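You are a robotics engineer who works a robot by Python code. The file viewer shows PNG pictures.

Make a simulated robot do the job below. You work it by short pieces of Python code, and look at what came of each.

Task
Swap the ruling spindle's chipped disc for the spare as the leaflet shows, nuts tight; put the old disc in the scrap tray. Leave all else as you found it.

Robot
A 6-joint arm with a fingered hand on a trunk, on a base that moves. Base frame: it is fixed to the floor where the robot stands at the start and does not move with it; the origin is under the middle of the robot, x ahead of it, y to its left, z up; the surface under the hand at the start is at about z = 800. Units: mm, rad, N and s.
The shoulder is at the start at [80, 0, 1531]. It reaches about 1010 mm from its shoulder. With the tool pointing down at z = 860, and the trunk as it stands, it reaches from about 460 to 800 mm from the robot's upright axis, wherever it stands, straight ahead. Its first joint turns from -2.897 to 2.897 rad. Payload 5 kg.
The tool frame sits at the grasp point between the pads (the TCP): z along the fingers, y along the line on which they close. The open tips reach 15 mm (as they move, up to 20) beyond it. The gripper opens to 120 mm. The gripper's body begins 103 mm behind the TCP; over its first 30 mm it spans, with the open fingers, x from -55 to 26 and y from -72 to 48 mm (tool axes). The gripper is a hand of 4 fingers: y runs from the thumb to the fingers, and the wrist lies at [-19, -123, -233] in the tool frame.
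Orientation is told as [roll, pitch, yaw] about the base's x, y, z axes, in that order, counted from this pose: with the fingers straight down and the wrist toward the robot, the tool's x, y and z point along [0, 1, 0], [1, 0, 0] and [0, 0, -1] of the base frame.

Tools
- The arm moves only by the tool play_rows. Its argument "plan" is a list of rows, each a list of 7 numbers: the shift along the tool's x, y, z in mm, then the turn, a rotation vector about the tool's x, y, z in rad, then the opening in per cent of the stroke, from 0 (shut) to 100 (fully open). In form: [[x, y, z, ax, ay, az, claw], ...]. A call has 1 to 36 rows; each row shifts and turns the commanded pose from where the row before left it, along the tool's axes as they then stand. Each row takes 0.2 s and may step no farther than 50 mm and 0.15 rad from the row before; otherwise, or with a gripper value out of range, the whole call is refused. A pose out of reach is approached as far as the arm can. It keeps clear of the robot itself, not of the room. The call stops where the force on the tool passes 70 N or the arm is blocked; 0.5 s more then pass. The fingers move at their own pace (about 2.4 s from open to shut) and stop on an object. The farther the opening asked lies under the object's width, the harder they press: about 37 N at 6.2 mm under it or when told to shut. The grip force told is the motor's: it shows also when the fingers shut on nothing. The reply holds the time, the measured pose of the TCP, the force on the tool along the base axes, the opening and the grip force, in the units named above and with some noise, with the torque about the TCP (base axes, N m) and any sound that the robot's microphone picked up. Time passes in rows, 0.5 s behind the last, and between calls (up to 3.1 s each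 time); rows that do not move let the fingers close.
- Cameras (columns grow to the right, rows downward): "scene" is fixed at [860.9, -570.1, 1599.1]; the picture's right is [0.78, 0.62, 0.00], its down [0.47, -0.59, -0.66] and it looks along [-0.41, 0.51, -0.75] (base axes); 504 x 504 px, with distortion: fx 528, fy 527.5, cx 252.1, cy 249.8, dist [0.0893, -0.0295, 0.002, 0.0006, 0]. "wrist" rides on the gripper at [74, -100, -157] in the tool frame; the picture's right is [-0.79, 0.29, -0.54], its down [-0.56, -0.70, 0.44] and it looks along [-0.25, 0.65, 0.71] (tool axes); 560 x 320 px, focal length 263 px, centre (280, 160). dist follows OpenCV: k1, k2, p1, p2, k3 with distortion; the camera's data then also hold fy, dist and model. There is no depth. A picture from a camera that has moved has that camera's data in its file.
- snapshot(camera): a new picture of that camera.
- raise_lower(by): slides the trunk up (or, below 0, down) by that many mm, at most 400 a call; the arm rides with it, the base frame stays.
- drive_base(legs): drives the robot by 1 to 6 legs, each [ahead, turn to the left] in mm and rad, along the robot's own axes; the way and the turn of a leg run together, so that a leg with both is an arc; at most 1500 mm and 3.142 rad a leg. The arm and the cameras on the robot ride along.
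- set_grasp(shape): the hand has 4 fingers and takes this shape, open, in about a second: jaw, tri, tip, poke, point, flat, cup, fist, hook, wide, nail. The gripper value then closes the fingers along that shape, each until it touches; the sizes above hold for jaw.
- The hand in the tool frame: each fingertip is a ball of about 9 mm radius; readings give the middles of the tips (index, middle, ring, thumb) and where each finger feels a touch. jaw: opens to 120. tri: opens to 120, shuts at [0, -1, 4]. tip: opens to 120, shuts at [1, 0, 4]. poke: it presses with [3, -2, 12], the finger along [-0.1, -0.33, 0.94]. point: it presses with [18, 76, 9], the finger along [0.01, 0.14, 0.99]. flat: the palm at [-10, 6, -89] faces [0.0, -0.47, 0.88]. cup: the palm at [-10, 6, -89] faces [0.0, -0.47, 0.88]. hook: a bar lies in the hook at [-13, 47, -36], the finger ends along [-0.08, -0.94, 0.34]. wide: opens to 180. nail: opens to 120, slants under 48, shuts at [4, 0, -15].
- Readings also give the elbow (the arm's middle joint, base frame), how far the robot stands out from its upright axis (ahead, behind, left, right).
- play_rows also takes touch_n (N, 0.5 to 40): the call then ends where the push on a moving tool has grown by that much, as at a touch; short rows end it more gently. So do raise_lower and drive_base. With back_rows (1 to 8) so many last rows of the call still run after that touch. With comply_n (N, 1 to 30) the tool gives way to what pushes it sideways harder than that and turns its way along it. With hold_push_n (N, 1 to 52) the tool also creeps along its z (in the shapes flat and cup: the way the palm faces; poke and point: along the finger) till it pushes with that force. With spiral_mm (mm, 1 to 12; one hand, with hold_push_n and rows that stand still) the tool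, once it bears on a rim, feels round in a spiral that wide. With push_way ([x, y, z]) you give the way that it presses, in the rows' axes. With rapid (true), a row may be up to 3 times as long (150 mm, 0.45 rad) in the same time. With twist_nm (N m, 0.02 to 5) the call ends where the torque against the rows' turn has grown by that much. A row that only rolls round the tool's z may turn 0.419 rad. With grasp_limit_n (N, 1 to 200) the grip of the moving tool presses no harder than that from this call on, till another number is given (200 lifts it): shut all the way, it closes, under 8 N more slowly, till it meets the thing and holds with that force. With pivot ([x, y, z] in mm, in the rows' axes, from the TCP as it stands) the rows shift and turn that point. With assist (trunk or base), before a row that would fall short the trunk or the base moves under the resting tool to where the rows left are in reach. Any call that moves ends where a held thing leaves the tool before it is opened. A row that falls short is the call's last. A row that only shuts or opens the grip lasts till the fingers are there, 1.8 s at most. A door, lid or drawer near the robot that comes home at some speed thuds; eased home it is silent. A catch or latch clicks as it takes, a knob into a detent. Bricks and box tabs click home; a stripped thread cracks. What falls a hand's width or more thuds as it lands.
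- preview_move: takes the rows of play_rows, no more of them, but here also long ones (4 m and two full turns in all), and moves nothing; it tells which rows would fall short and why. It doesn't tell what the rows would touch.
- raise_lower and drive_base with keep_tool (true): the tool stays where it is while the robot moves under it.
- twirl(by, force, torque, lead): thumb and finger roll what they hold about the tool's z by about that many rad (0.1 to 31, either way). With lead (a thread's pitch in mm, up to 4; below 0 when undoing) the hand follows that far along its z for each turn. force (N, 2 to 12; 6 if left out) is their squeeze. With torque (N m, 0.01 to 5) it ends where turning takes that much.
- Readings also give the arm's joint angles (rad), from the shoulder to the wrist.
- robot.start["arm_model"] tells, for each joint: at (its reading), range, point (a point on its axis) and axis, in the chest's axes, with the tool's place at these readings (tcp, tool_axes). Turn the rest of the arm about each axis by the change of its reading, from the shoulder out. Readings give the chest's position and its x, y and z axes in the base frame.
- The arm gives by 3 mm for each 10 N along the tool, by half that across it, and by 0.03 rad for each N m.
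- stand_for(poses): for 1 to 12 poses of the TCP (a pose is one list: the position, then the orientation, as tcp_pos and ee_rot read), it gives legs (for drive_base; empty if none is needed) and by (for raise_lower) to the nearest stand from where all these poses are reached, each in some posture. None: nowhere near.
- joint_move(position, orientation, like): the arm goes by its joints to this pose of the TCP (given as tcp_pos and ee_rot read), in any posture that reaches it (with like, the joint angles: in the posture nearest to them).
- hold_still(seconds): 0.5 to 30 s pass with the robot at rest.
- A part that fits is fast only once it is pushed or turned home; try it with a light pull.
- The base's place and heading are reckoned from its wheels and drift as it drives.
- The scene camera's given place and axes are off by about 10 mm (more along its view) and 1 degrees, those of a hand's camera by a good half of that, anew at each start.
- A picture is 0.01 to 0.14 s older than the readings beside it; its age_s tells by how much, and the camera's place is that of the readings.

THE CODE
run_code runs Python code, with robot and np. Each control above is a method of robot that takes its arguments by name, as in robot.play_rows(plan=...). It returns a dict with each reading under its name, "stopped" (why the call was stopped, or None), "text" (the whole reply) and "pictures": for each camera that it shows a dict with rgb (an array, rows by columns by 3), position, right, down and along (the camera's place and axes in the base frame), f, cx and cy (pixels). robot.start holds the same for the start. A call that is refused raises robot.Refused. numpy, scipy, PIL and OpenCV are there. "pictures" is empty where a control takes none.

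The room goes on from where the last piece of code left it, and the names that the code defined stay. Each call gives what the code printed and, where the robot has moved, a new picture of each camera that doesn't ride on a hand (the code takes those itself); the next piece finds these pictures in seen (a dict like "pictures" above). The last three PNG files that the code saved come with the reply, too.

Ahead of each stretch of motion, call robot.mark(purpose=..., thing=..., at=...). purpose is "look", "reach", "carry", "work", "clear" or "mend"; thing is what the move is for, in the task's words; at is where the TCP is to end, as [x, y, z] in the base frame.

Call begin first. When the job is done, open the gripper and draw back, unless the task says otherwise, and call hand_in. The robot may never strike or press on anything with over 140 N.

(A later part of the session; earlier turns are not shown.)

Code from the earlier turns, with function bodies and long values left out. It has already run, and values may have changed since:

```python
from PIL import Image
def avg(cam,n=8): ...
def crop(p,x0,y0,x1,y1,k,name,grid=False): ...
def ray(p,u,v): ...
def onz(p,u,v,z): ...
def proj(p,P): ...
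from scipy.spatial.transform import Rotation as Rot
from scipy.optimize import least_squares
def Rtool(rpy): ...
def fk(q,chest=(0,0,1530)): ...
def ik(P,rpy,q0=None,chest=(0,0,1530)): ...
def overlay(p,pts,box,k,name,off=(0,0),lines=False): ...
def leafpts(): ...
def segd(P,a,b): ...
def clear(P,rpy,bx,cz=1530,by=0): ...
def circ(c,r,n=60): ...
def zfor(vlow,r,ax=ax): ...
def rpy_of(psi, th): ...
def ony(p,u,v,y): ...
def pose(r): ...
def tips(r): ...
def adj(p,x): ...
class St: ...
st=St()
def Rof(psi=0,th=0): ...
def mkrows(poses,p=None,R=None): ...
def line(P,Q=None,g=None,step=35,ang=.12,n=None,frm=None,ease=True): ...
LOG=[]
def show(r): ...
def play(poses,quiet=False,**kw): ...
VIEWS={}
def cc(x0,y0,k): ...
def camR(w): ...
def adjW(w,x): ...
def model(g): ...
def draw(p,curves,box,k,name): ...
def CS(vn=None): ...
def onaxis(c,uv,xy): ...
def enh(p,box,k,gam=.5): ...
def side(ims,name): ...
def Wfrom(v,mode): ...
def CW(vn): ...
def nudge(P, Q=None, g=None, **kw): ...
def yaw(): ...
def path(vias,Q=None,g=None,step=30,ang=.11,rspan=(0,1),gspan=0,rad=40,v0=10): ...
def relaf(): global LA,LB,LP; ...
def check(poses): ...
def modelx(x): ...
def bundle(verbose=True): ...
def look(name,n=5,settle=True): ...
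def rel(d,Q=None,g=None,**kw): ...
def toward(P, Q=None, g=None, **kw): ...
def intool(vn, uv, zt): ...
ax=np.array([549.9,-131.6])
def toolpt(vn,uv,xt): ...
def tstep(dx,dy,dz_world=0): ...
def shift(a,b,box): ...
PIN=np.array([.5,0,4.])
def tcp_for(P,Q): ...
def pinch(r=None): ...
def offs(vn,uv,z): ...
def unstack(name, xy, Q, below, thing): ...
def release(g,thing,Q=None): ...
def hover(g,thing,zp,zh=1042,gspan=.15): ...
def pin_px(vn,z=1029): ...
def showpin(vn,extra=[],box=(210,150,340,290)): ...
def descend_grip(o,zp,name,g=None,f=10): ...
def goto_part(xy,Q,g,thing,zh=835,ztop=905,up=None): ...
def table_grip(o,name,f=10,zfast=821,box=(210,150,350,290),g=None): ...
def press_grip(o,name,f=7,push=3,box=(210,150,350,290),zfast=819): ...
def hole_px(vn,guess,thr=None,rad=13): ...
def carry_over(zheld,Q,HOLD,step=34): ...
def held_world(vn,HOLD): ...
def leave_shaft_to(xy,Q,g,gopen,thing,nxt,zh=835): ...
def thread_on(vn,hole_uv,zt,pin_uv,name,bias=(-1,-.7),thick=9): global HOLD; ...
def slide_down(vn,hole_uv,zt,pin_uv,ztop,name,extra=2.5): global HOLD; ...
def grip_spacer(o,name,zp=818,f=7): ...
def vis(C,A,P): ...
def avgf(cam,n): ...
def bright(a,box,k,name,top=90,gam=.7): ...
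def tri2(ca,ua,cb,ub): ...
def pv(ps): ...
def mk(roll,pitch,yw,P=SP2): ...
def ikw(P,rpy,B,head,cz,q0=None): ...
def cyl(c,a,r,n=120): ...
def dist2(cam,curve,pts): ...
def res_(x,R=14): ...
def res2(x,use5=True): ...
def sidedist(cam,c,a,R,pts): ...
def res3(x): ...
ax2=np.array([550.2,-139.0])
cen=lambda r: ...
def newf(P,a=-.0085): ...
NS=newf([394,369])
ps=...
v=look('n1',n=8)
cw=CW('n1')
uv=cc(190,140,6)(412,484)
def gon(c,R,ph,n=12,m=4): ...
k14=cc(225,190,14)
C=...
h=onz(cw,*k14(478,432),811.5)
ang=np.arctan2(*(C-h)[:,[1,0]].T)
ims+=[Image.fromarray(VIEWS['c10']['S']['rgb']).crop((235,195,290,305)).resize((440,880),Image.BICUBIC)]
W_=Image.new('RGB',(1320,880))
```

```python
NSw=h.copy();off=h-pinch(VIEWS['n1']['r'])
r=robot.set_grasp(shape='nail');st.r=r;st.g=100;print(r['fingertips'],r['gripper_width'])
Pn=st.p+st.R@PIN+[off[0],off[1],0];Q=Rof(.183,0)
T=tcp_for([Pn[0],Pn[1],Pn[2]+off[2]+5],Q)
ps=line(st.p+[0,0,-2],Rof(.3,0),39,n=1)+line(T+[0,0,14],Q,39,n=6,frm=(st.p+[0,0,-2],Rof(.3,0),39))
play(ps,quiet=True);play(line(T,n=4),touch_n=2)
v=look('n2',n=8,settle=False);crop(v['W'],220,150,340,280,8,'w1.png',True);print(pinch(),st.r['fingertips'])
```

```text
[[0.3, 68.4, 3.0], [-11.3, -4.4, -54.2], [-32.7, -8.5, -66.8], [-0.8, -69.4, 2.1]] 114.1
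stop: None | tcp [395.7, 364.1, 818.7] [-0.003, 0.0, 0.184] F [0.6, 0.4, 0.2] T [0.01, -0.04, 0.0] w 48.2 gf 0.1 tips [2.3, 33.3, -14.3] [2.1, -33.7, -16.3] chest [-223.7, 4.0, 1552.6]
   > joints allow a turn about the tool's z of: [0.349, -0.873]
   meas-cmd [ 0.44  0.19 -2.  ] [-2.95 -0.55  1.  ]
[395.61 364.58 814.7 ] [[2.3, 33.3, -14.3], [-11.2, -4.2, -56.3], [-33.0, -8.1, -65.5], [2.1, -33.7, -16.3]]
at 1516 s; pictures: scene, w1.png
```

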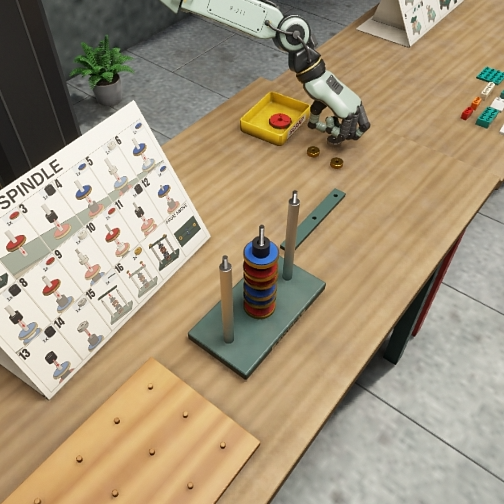

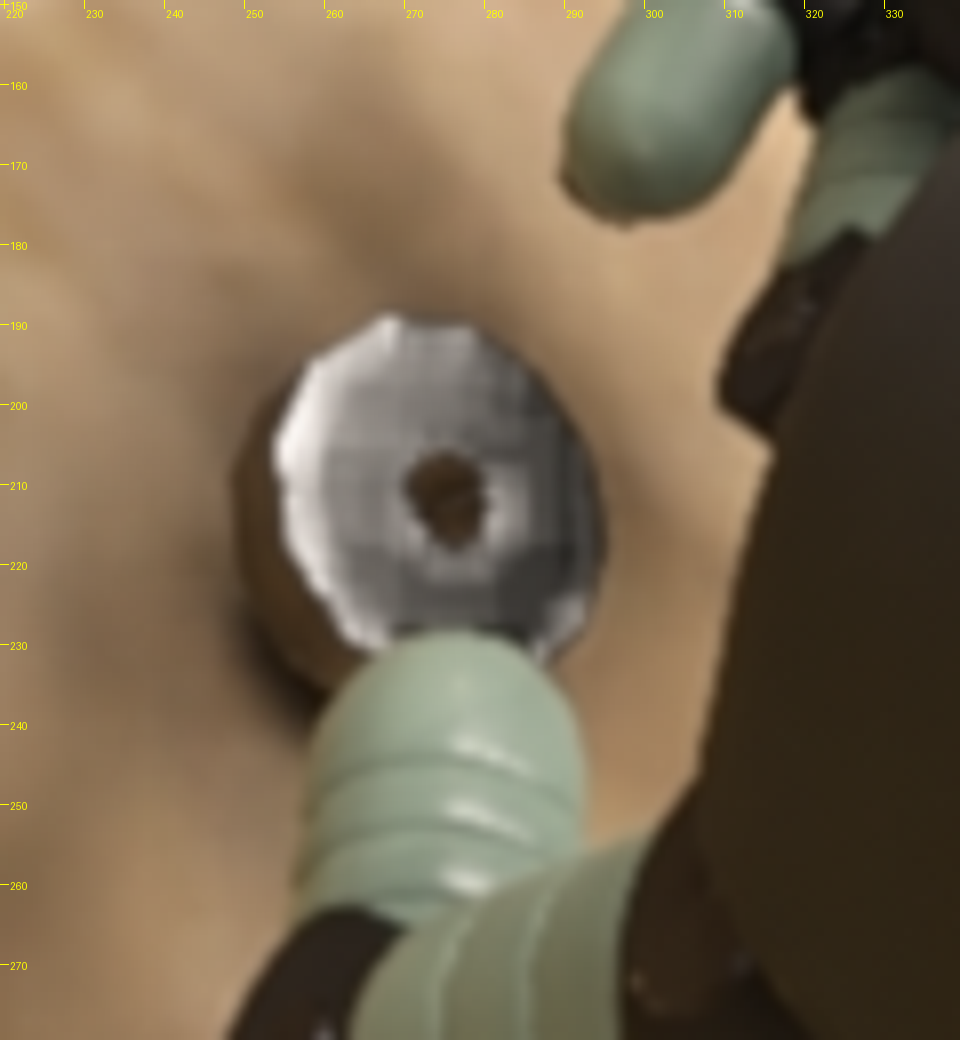

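```python
PINN=np.array([2.2,-.2,-15]);p_,R_=pose(st.r)
h2=onz(CW('n2'),*cc(220,150,8)(448,499),811.5);o=h2-(p_+R_@PINN);print(h2,o)
p0=st.p+[o[0],o[1],0]
play(path([p0+[0,0,-5],p0+[0,0,-14]],None,None,step=6,rad=3,v0=4),quiet=True)
pc=st.p.copy();Rc=st.R.copy()
r=play(rel([0,0,-13],step=1.5),touch_n=1.5)
v=look('n3',n=8,settle=False);crop(v['W'],230,150,350,280,8,'w1.png',True);print(st.r['fingertips'])
```

```text
[396.18 364.05 811.5 ] [  1.08  -2.22 -22.19]
stop: stopped in row 9: the force on the tool changed by as much as was asked; the commanded pose now lies on the row's line, as far along as the tool got | tcp [397.6, 361.6, 794.0] [-0.002, -0.001, 0.184] F [0.0, -0.4, 1.6] T [0.06, -0.03, 0.0] w 47.4 gf 0.1 tips [3.1, 31.2, -14.8] [2.1, -33.7, -16.3] chest [-224.0, 3.8, 1552.6]
   > touch: [[6.8, 28.4, -4.8], -, -, -]
   > joints allow a turn about the tool's z of: [0.0, 0.0]
   > stopped in row 9: the force on the tool changed by as much as was asked; the commanded pose now lies on the row's line, as far along as the tool got
   meas-cmd [0. 0. 0.] [0. 0. 0.]
[[3.1, 31.2, -14.8], [-11.2, -4.2, -56.3], [-33.0, -8.1, -65.5], [2.1, -33.7, -16.3]]
at 1520 s; pictures: scene, w1.png
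```

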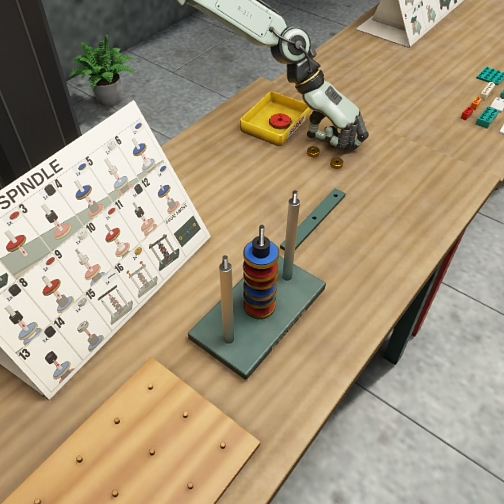

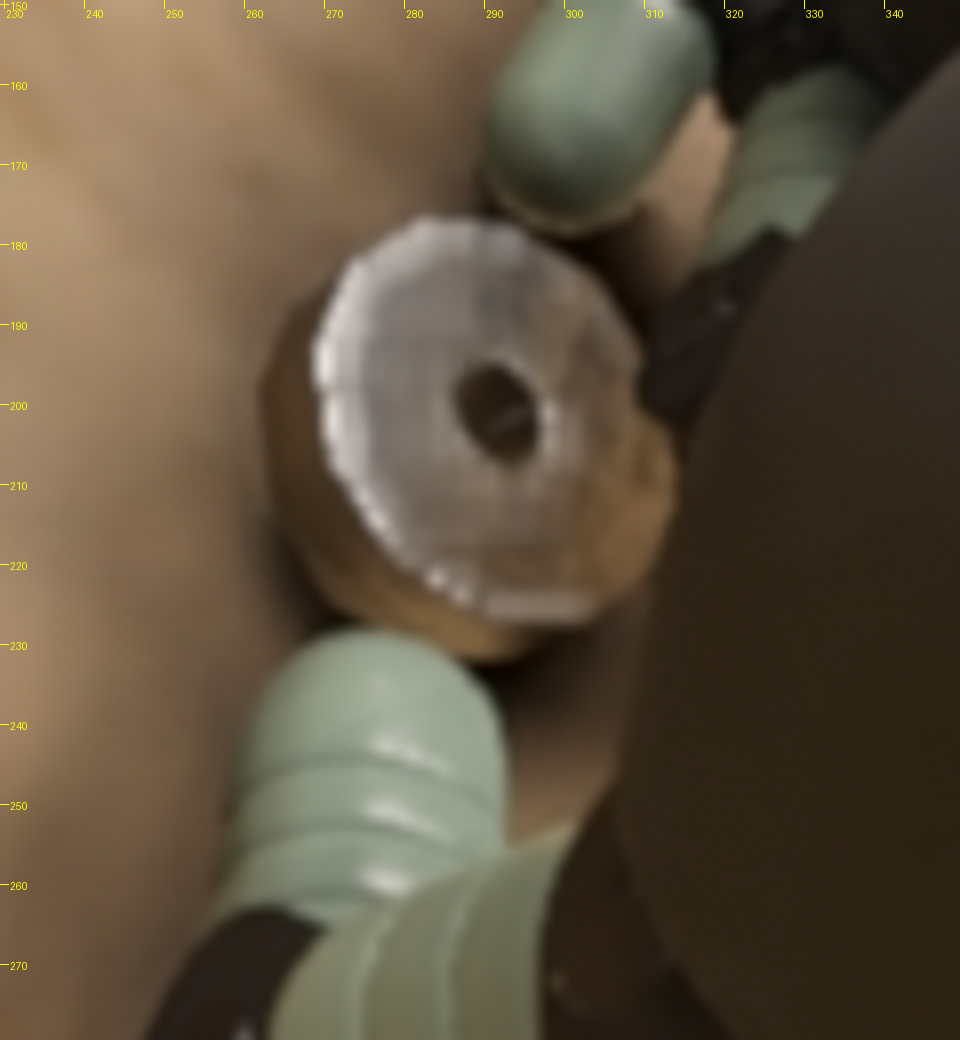

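```python
for z_ in (-14,-15,-16.5): print(z_,intool('n3',cc(230,150,8)(497,414),z_))
H=intool('n3',cc(230,150,8)(497,414),-15)
if abs(H[0]-2.4)<2:
    r=play([(st.p,st.R,st.g)]*1+[(st.p,st.R,0)]*6,grasp_limit_n=6,hold_push_n=3);print(r['fingertips'])
    st.p=np.r_[pc[:2],st.p[2]];st.R=Rc
    v=look('n4',n=6,settle=False);crop(v['W'],230,150,350,280,8,'w1.png',True)
    robot.mark(purpose='carry',thing='spindle nut',at=[*map(float,ax2),997.])
    r=play(rel([0,0,16],step=6));print(r['fingertips'])
    v=look('n5',n=6,settle=False);crop(v['W'],230,150,350,280,8,'w2.png',True)
```

```text
-14 [  0.31   1.33 -14.  ]
-15 [  0.79   0.61 -15.  ]
-16.5 [  1.51  -0.46 -16.5 ]
stop: None | tcp [398.3, 362.1, 794.5] [-0.002, -0.003, 0.184] F [-1.4, -1.0, 3.7] T [0.02, -0.04, 0.01] w 29.9 gf 6.4 tips [4.4, 23.1, -13.9] [3.2, -26.0, -16.8] chest [-224.3, 3.7, 1552.6]
   > mean force: [0.23, -0.18, 2.49]
   > touch: [[3.7, 17.2, -12.8], -, -, [3.8, -17.9, -17.5]]
   > joints allow a turn about the tool's z of: [0.0, 0.0]
   meas-cmd [0. 0. 0.] [0. 0. 0.]
[[4.4, 23.1, -13.9], [-11.2, -4.1, -69.0], [-33.9, -5.4, -76.7], [3.2, -26.0, -16.8]]
stop: None | tcp [398.2, 360.3, 809.6] [-0.003, 0.0, 0.184] F [-0.1, -0.1, -1.0] T [-0.01, -0.03, -0.02] w 29.4 gf 6.3 tips [4.4, 23.1, -13.9] [2.6, -25.5, -16.3] chest [-224.1, 4.1, 1553.2]
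   > touch: [[2.6, 16.8, -14.8], -, -, [3.2, -18.0, -15.8]]
   > joints allow a turn about the tool's z of: [0.175, -0.349]
   meas-cmd [ 1.86 -1.38 -0.9 ] [-2.95 -0.55  1.  ]
[[4.4, 23.1, -13.9], [-11.0, -3.2, -69.5], [-33.2, -5.3, -78.5], [2.6, -25.5, -16.3]]
at 1523 s; pictures: scene, w1.png, w2.png
```

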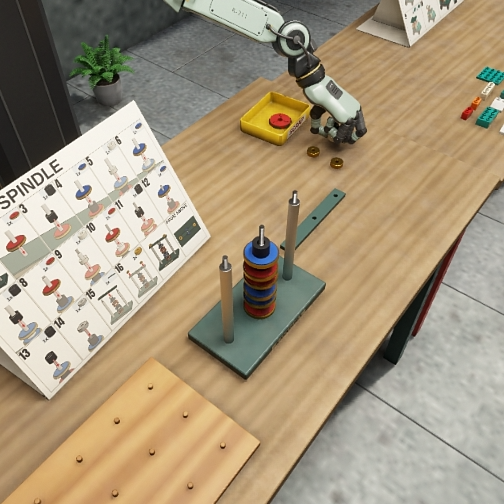

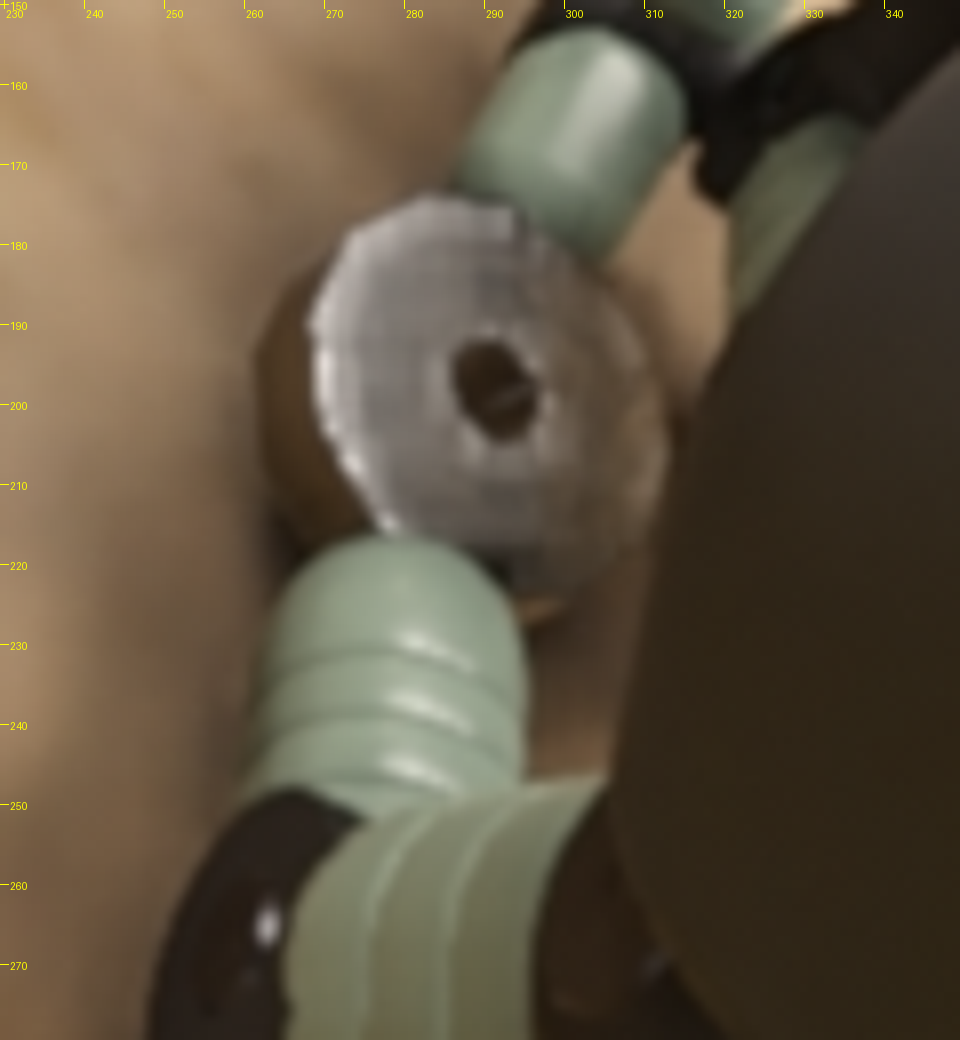

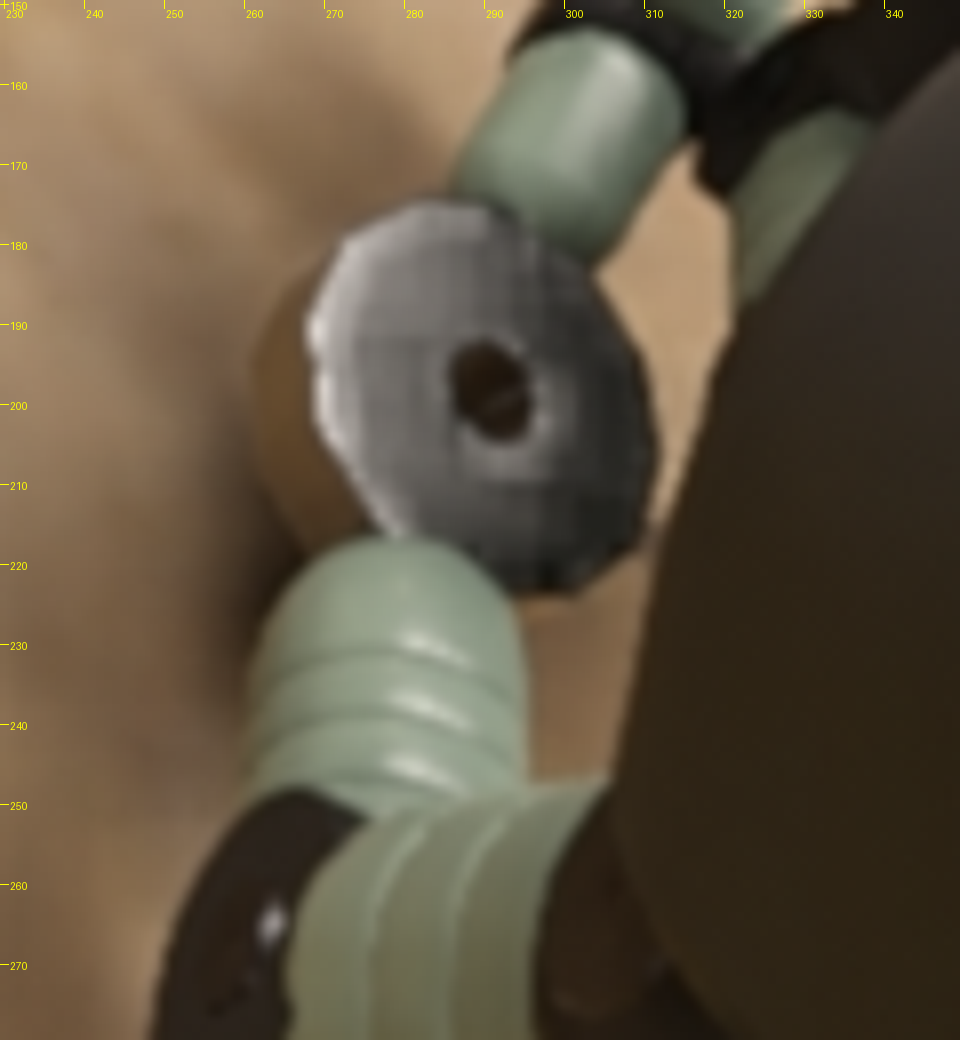

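```python
ax_old=ax.copy();ax=ax2.copy()
ZT=-18
HOLD=intool('n5',cc(230,150,8)(490,392),ZT);print(HOLD)
QS=Rof(.183,0)
carry_over(1092,QS,HOLD,step=28)
v=look('n6',n=10);crop(v['W'],200,150,340,290,7,'w1.png',True);crop(v['S'],225,160,305,280,8,'s1.png',True)
```

```text
[  3.48  -0.07 -18.  ]
27 rows; leaflet clearance 152 ik 0.0 every row is in reach
stop: None | tcp [553.5, -141.4, 1072.6] [-0.003, 0.0, 0.184] F [-0.8, 0.7, -0.1] T [-0.03, 0.01, -0.04] w 28.8 gf 5.8 tips [4.4, 23.1, -13.9] [2.6, -25.5, -16.3] chest [-223.5, 3.3, 1552.6]
   > touch: [[3.1, 17.1, -14.8], -, -, [4.3, -18.0, -16.0]]
   > joints allow a turn about the tool's z of: [1.92, -0.873]
   meas-cmd [ 2.6   1.01 -1.4 ] [-2.95 -0.55  1.  ]
at 1530 s; pictures: scene, w1.png, s1.png
```

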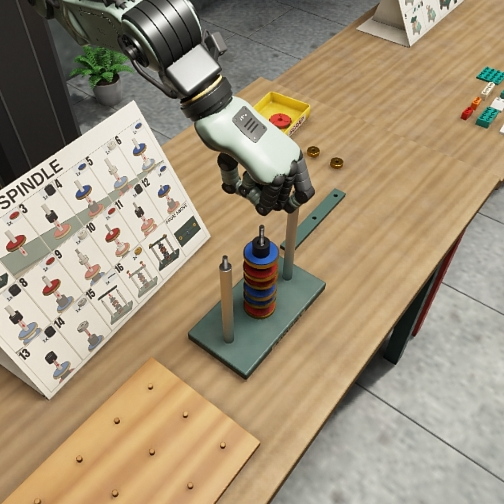

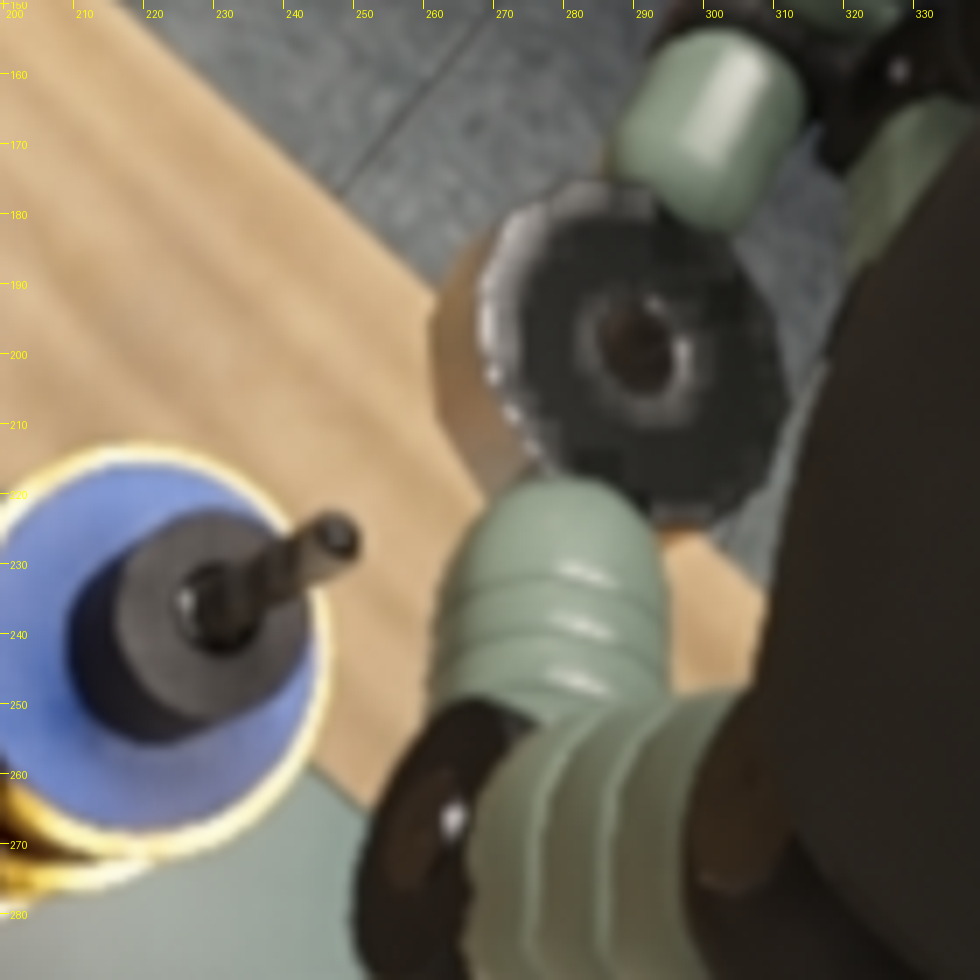

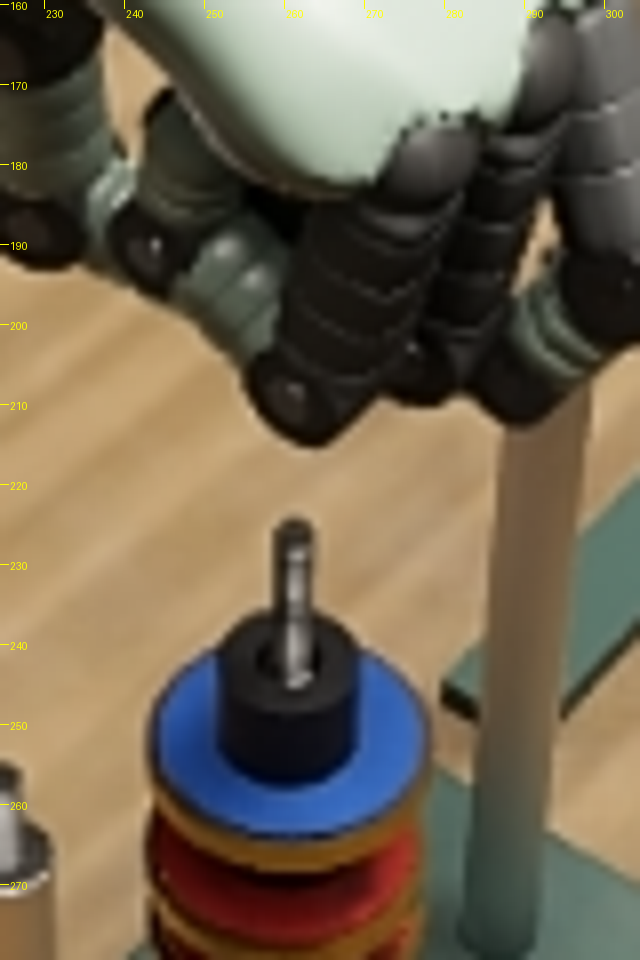

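```python
n7=cc(200,150,7);ZT=-18.7;TH=12
HOLD=intool('n6',n7(637,347),ZT);hw=held_world('n6',HOLD);cw=CW('n6')
pw=onz(cw,*n7(336,537),1029);print(HOLD,hw,pw,onz(cw,*n7(218,607),995),'cmd',st.p)
o=pw-hw;p0=st.p.copy();dz=1029+4+TH-hw[2]
play(path([p0+[o[0],o[1],dz*.5],p0+[o[0],o[1],dz]],None,0,step=12,rad=10,v0=5))
v=look('n7',n=12);crop(v['W'],205,160,325,270,9,'w1.png',True)
```

```text
[  3.85  -1.07 -18.7 ] [ 551.73 -137.66 1091.29] [ 549.8  -138.37 1029.  ] [ 549.25 -138.43  995.  ] cmd [ 550.9  -142.41 1074.  ]
stop: None | tcp [550.6, -143.5, 1025.8] [-0.002, 0.0, 0.184] F [-0.3, 0.6, -1.1] T [0.0, -0.01, 0.02] w 28.8 gf 6.2 tips [4.4, 23.1, -13.9] [2.6, -25.5, -16.3] chest [-223.5, 3.4, 1552.6]
   > touch: [[3.1, 17.1, -14.8], -, -, [3.9, -18.3, -15.9]]
   > joints allow a turn about the tool's z of: [1.745, -0.698]
   meas-cmd [ 1.63 -0.38 -1.91] [-1.97 -0.36  1.  ]
at 1532 s; pictures: scene, w1.png
```

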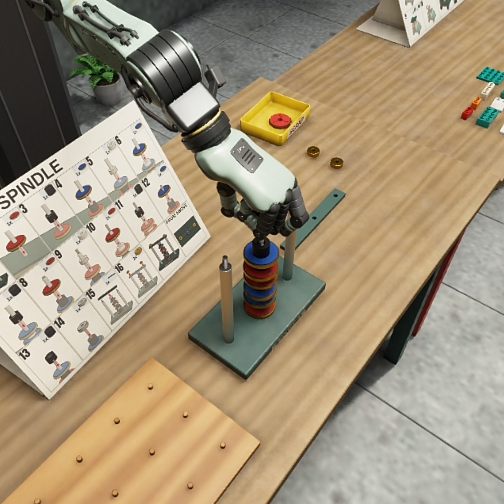

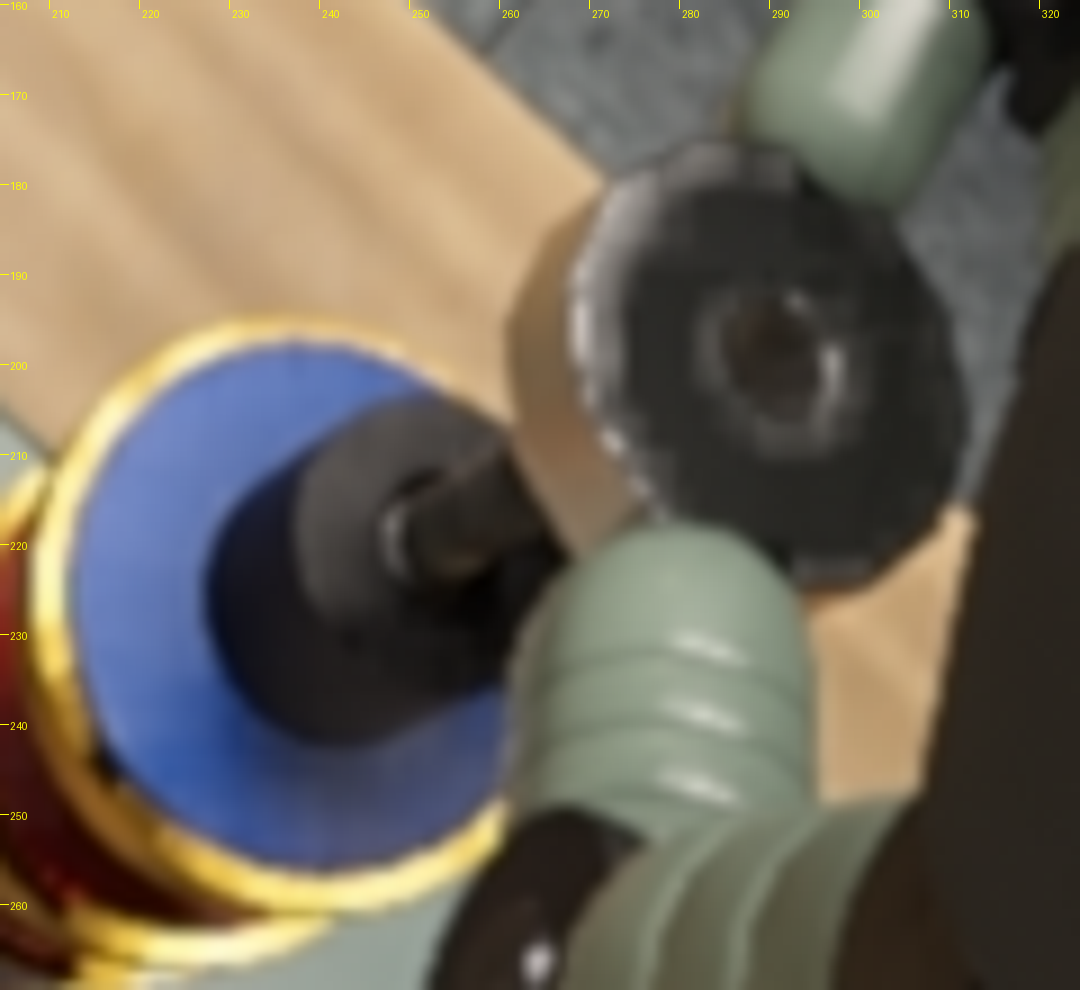

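```python
def fitcirc(cam,pts,z):
    P=np.array([onz(cam,*p,z)[:2] for p in pts]);s=least_squares(lambda x:np.linalg.norm(P-x[:2],axis=1)-x[2],[*P.mean(0),25]);return s.x,np.abs(s.fun).max()
def blue_edge(vn,c,R=25.5,z=973):
    a=VIEWS[vn]['W']['rgb'].astype(float);b=a[...,2]-a[...,0];cam=CW(vn);out=[]
    from scipy.ndimage import map_coordinates as mc
    for t in np.linspace(0,2*np.pi,72,endpoint=False):
        rr=np.linspace(R-3.5,R+3.5,29);uv=proj(cam,np.c_[c[0]+rr*np.cos(t),c[1]+rr*np.sin(t),rr*0+z]);f=mc(b,uv.T[::-1],order=1)
        if f[:5].min()>35 and f[-8:].min()<-25:
            i=np.argmax(f<0);w=f[i-1]/(f[i-1]-f[i]);out.append(uv[i-1]*(1-w)+uv[i]*w)
    return out
for vn in ('n6','n7'):
    pts=blue_edge(vn,[549.5,-138.4]);x_,e_=fitcirc(CW(vn),pts,973);hw=held_world(vn,HOLD);print(vn,len(pts),x_,e_,'held',hw,'disc-held',x_[:2]-hw[:2])
n9=cc(205,160,9);print(intool('n7',n9(775,357),ZT))
cw=CW('n7');hw=held_world('n7',HOLD)
draw(cw,[circ([*x_[:2],995],13.6,40),circ([*x_[:2],1029],3.3,20),circ([*x_[:2],1005],4,20),circ(hw,4.5,24),circ(hw-[0,0,12],4.5,24),gon(hw-[0,0,1],18.2,.445),gon(hw-[0,0,11.5],18.2,.445)],(225,165,325,255),10,'w1.png')
```

```text
n6 49 [ 549.44 -137.87   25.26] 1.152464568258587 held [ 551.73 -137.66 1091.29] disc-held [-2.29 -0.21]
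n7 45 [ 548.25 -137.48   24.94] 1.322405917597358 held [ 548.93 -139.86 1044.89] disc-held [-0.68  2.37]
[  3.75  -1.09 -18.7 ]
at 1532 s; pictures: w1.png
```

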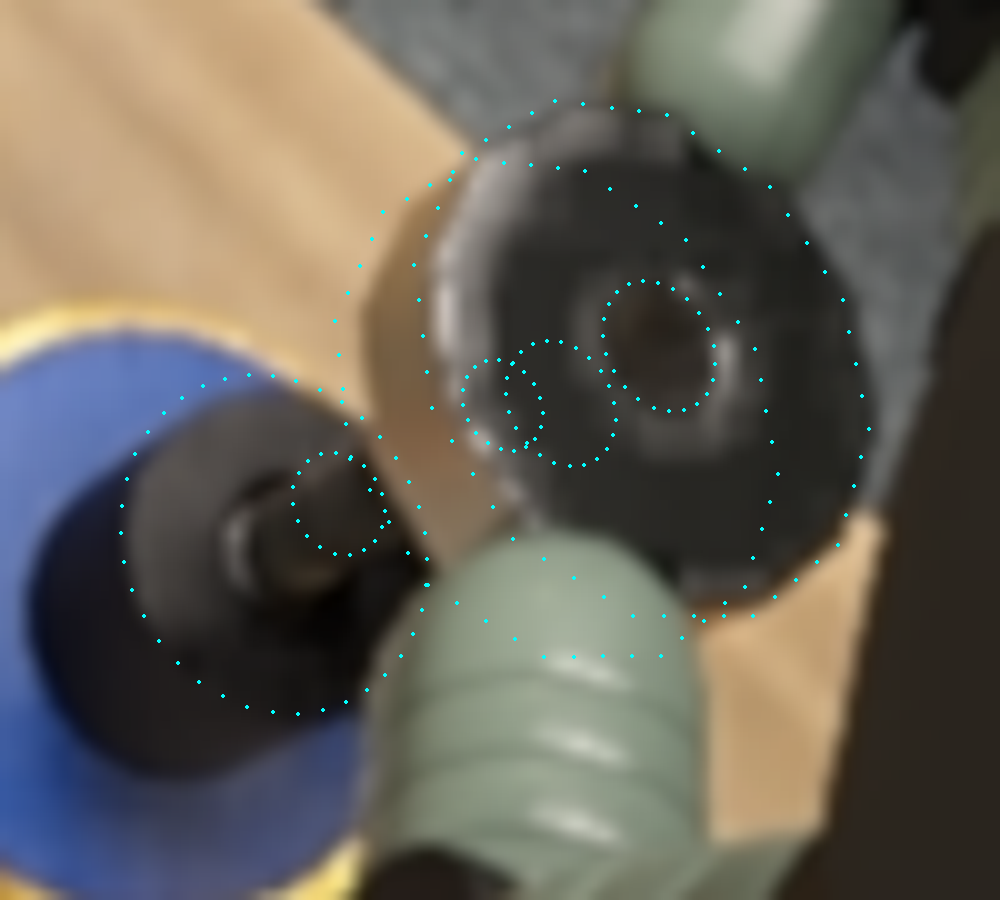

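```python
def fitc(cam,pts,z,R=None):
    P=np.array([onz(cam,*p,z)[:2] for p in pts])
    f=lambda x:np.r_[np.linalg.norm(P-x[:2],axis=1)-x[2],0 if R is None else (x[2]-R)*10]
    s=least_squares(f,[*P.mean(0),25]);s=least_squares(f,s.x,loss='cauchy',f_scale=.15);return s.x,np.median(np.abs(s.fun))
x6,e=fitc(CW('n6'),blue_edge('n6',[549.5,-138.4]),973);print(x6,e,pw[:2]-x6[:2])
x7,e=fitc(CW('n7'),blue_edge('n7',[549,-138.4]),973);print(x7,e)
x7,e=fitc(CW('n7'),blue_edge('n7',[549,-138.4]),973,x6[2]);print(x7,e)
for vn,x_,box,nm in (('n6',x6,(190,200,290,285),'w1.png'),('n7',x7,(200,180,300,265),'w2.png')):
    cw=CW(vn);cam=dict(cw,rgb=((cw['rgb']/255.)**.55*255).astype(np.uint8))
    draw(cam,[circ([*x_[:2],973],x_[2],60),circ([*x_[:2],995],13.6,40),circ([*x_[:2],973],13.6,40),circ([*x_[:2],1029],3.3,20),circ([*x_[:2],1005],4,20)],box,10,nm)
print('axis-held',x7[:2]+pw[:2]-x6[:2]-hw[:2])
```

```text
[ 549.55 -137.93   25.23] 0.07731997473529084 [ 0.24 -0.44]
[ 548.49 -137.89   25.12] 0.1337178594012034
[ 548.48 -138.02   25.23] 0.11798947722810027
axis-held [-0.2   1.39]
at 1532 s; pictures: w1.png, w2.png
```

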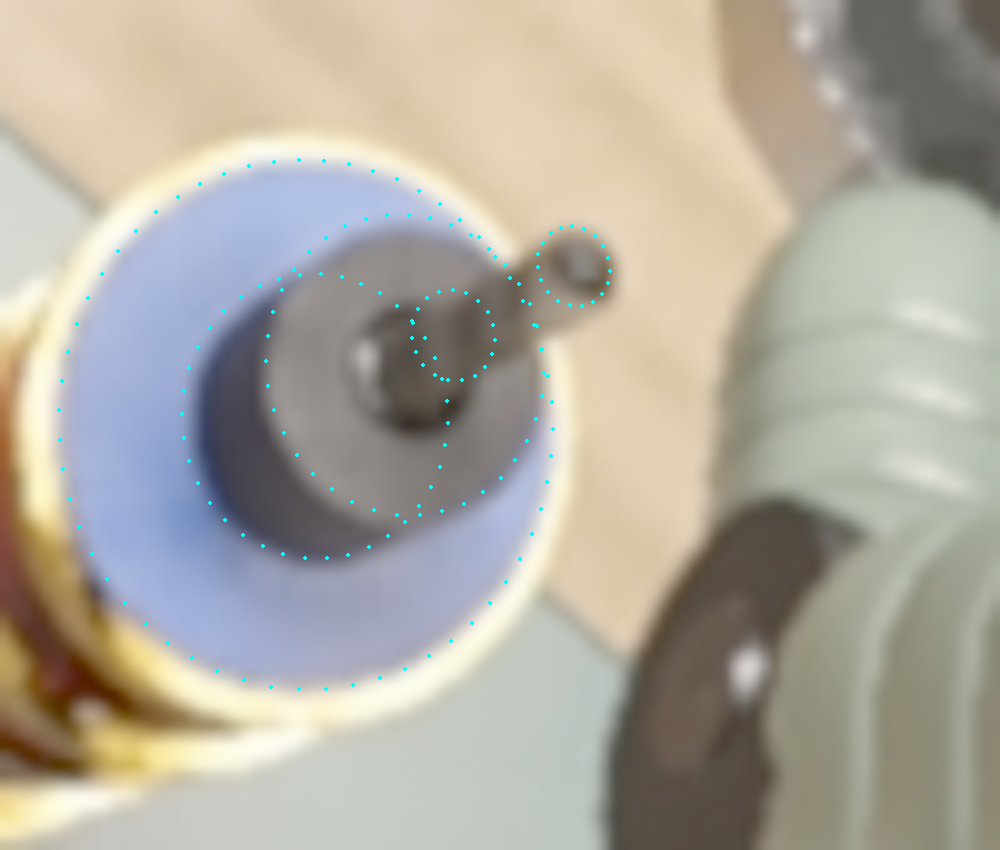

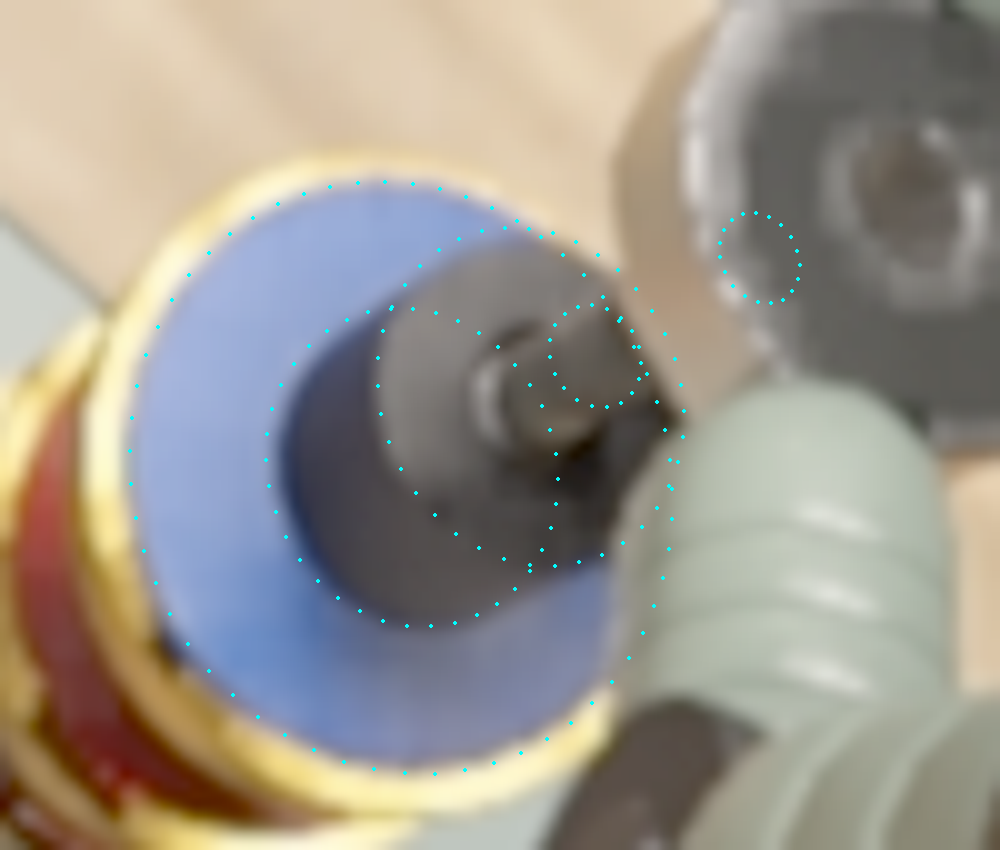

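```python
p0=st.p+[.2,1.1,0]
ps=line(p0+[0,0,-1],n=1);ps+=line(p0+[0,0,-10],frm=ps[-1],step=1);ps+=line(p0+[0,0,-20],frm=ps[-1],step=2)
r=play(ps,touch_n=1.5);print('nut top',(pose(r)[0]+pose(r)[1]@HOLD))
v=look('n8',n=10,settle=False);crop(v['W'],225,160,325,260,9,'w1.png',True)
```

```text
stop: stopped in row 6: the force on the tool changed by as much as was asked; the commanded pose now lies on the row's line, as far along as the tool got | tcp [550.1, -140.8, 1022.2] [-0.003, 0.0, 0.184] F [0.4, -0.3, 1.0] T [-0.02, -0.01, 0.01] w 28.9 gf 6.1 tips [4.4, 23.1, -13.9] [2.6, -25.5, -16.3] chest [-223.6, 3.5, 1552.6]
   > touch: [[3.0, 17.6, -15.0], -, -, [4.8, -17.6, -15.5]]
   > joints allow a turn about the tool's z of: [1.745, -0.698]
   > stopped in row 6: the force on the tool changed by as much as was asked; the commanded pose now lies on the row's line, as far along as the tool got
   meas-cmd [0. 0. 0.] [0. 0. 0.]
nut top [ 548.33 -137.16 1040.89]
at 1534 s; pictures: scene, w1.png
```

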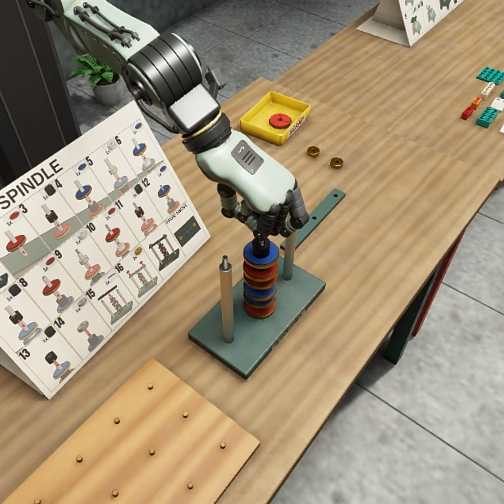

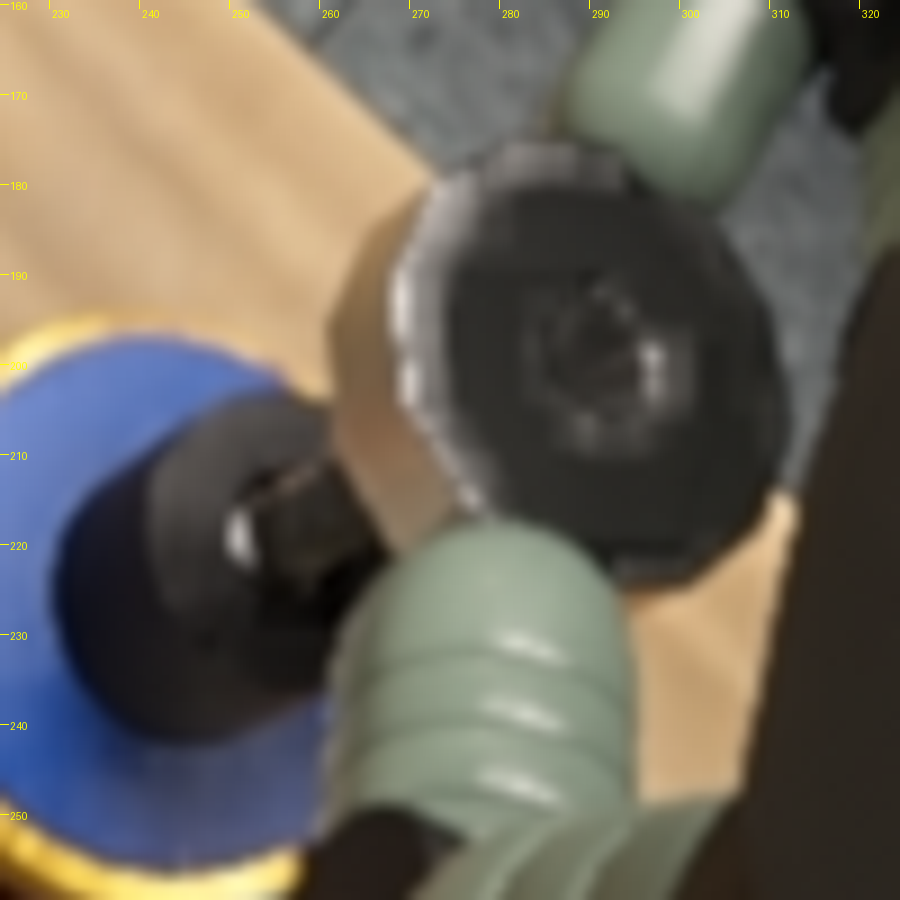

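```python
x8,e=fitc(CW('n8'),blue_edge('n8',[549,-138.4]),973,x6[2]);hw=held_world('n8',HOLD);print(x8,e,hw,'axis-held',x8[:2]+pw[:2]-x6[:2]-hw[:2])
# reference: nut centred on the pin in earlier views
for vn in ('c2','c7','c10'):
    cw=CW(vn);r=VIEWS[vn]['r'];p_,R_=pose(r)
    pts=blue_edge(vn,[550,-133]);print(vn,len(pts))
    if len(pts)>8:
        xx,e=fitc(cw,pts,973,x6[2]);print(xx,e,'axis in tool',R_.T@(np.r_[xx[:2],p_[2]-4]-p_),r['fingertips'][0],r['fingertips'][3],r.get('touch'))
p_,R_=pose(VIEWS['n8']['r']);print('now axis in tool',R_.T@(np.r_[x8[:2],p_[2]+15]-p_),[l['touch'] for l in LOG[-4:]])
ims=[enh(VIEWS[k]['W'],(235,165,325,255),7,.7) for k in ('c2','c10','n5','n8')]
W_=Image.new('RGB',(1260,1260));[W_.paste(im,(630*(i%2),630*(i//2))) for i,im in enumerate(ims)];W_.save('w1.png')
```

```text
[ 548.04 -136.58   25.23] 0.14342534226910786 [ 548.33 -137.16 1040.89] axis-held [-0.05  0.13]
c2 22
[ 548.42 -131.99   25.23] 0.35262688034270795 axis in tool [ 1.62 -1.73  4.  ] [1.2, 22.4, 5.4] [0.2, -27.1, 3.4] [[-0.3, 16.7, 5.1], None, None, [1.3, -19.2, 2.4]]
c7 34
[ 548.35 -132.7    25.23] 0.18254349274149817 axis in tool [ 2.24 -1.44  3.99] [1.0, 24.4, 4.0] [0.2, -26.3, 3.3] [[2.5, 18.4, 4.2], None, None, [0.4, -17.7, 3.3]]
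c10 30
[ 547.27 -132.81   25.23] 0.12281979997242587 axis in tool [ 0.92 -1.51  3.98] [1.0, 23.9, 4.3] [0.4, -25.5, 3.3] [[1.7, 17.3, 3.7], None, None, [-1.2, -18.0, 3.5]]
now axis in tool [  4.48  -1.26 -15.01] [[[2.6, 16.8, -14.8], None, None, [3.2, -18.0, -15.8]], [[3.1, 17.1, -14.8], None, None, [4.3, -18.0, -16.0]], [[3.1, 17.1, -14.8], None, None, [3.9, -18.3, -15.9]], [[3.0, 17.6, -15.0], None, None, [4.8, -17.6, -15.5]]]
at 1534 s; pictures: w1.png
```

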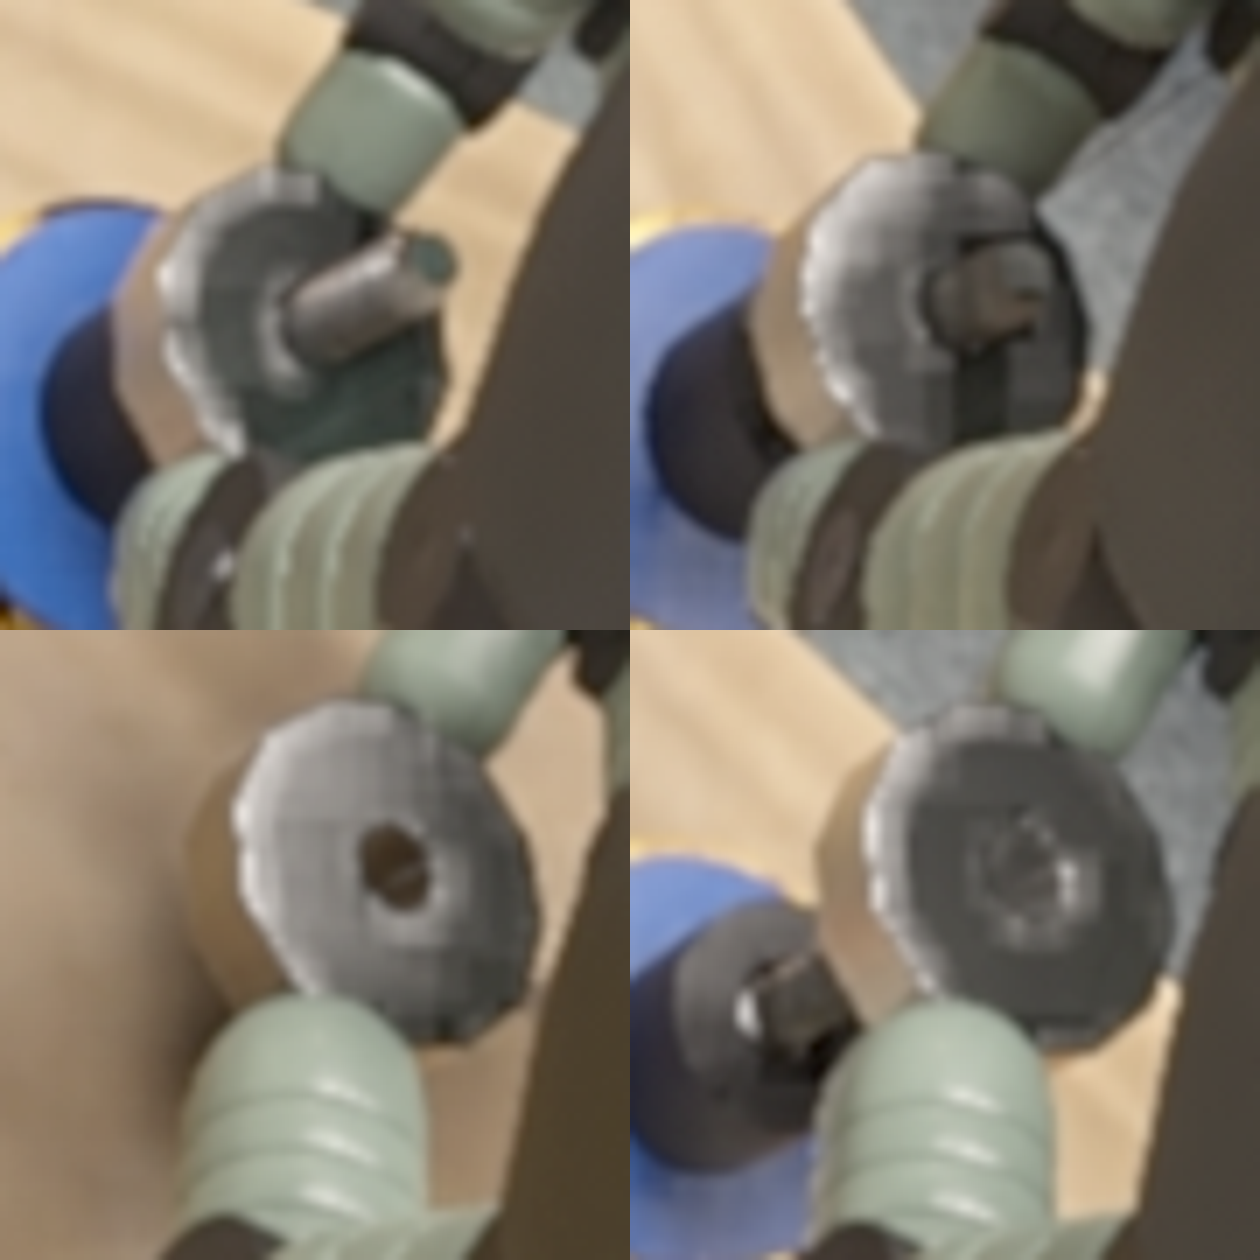

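```python
def turn_about(p,R,H,a,d=(0,0,0)):
    Q=Rot.from_euler('z',a).as_matrix()@R;return p+R@H-Q@H+d,Q
def feel(steps,push=2.5,da=-.05,sink=2.2):
    z0=st.p[2];pc=st.p.copy();Rc=st.R.copy();tot=np.zeros(3)
    for s_ in steps:
        d=Rc@np.array([s_[0],s_[1],0.]);d[2]=0;tot+=d
        st.p=np.r_[pc[:2],st.p[2]];st.R=Rc
        a,Qa=turn_about(st.p,st.R,HOLD,da/2,d/2);b,Qb=turn_about(st.p,st.R,HOLD,da,d)
        r=play([(a,Qa,0),(b,Qb,0),(b,Qb,0),(b,Qb,0)],quiet=True,hold_push_n=push);pc,Rc=b,Qb
        print(tot[:2],'dz',round(st.p[2]-z0,1),r['contact_force'],r.get('mean force'),r['gripper_width'],r['stopped'])
        if r['stopped'] or st.p[2]<z0-sink: break
    st.p=np.r_[pc[:2],st.p[2]];st.R=Rc
robot.mark(purpose='work',thing='spindle nut',at=[*map(float,ax),992.])
feel([(.42,-.56),(.42,-.56),(.42,-.56)])
v=look('n9',n=10,settle=False);crop(v['W'],225,160,325,260,9,'w1.png',True)
```

```text
[-0.63  0.31] dz 1.0 [2.3, -0.7, 1.1] [2.7, -0.31, 1.62] 28.9 None
[-1.24  0.65] dz 0.9 [3.0, 0.0, 1.0] [3.17, -0.2, 1.78] 29.3 None
[-1.83  1.02] dz 1.0 [2.6, 0.7, 1.1] [3.0, 0.12, 2.18] 29.3 None
at 1537 s; pictures: scene, w1.png
```

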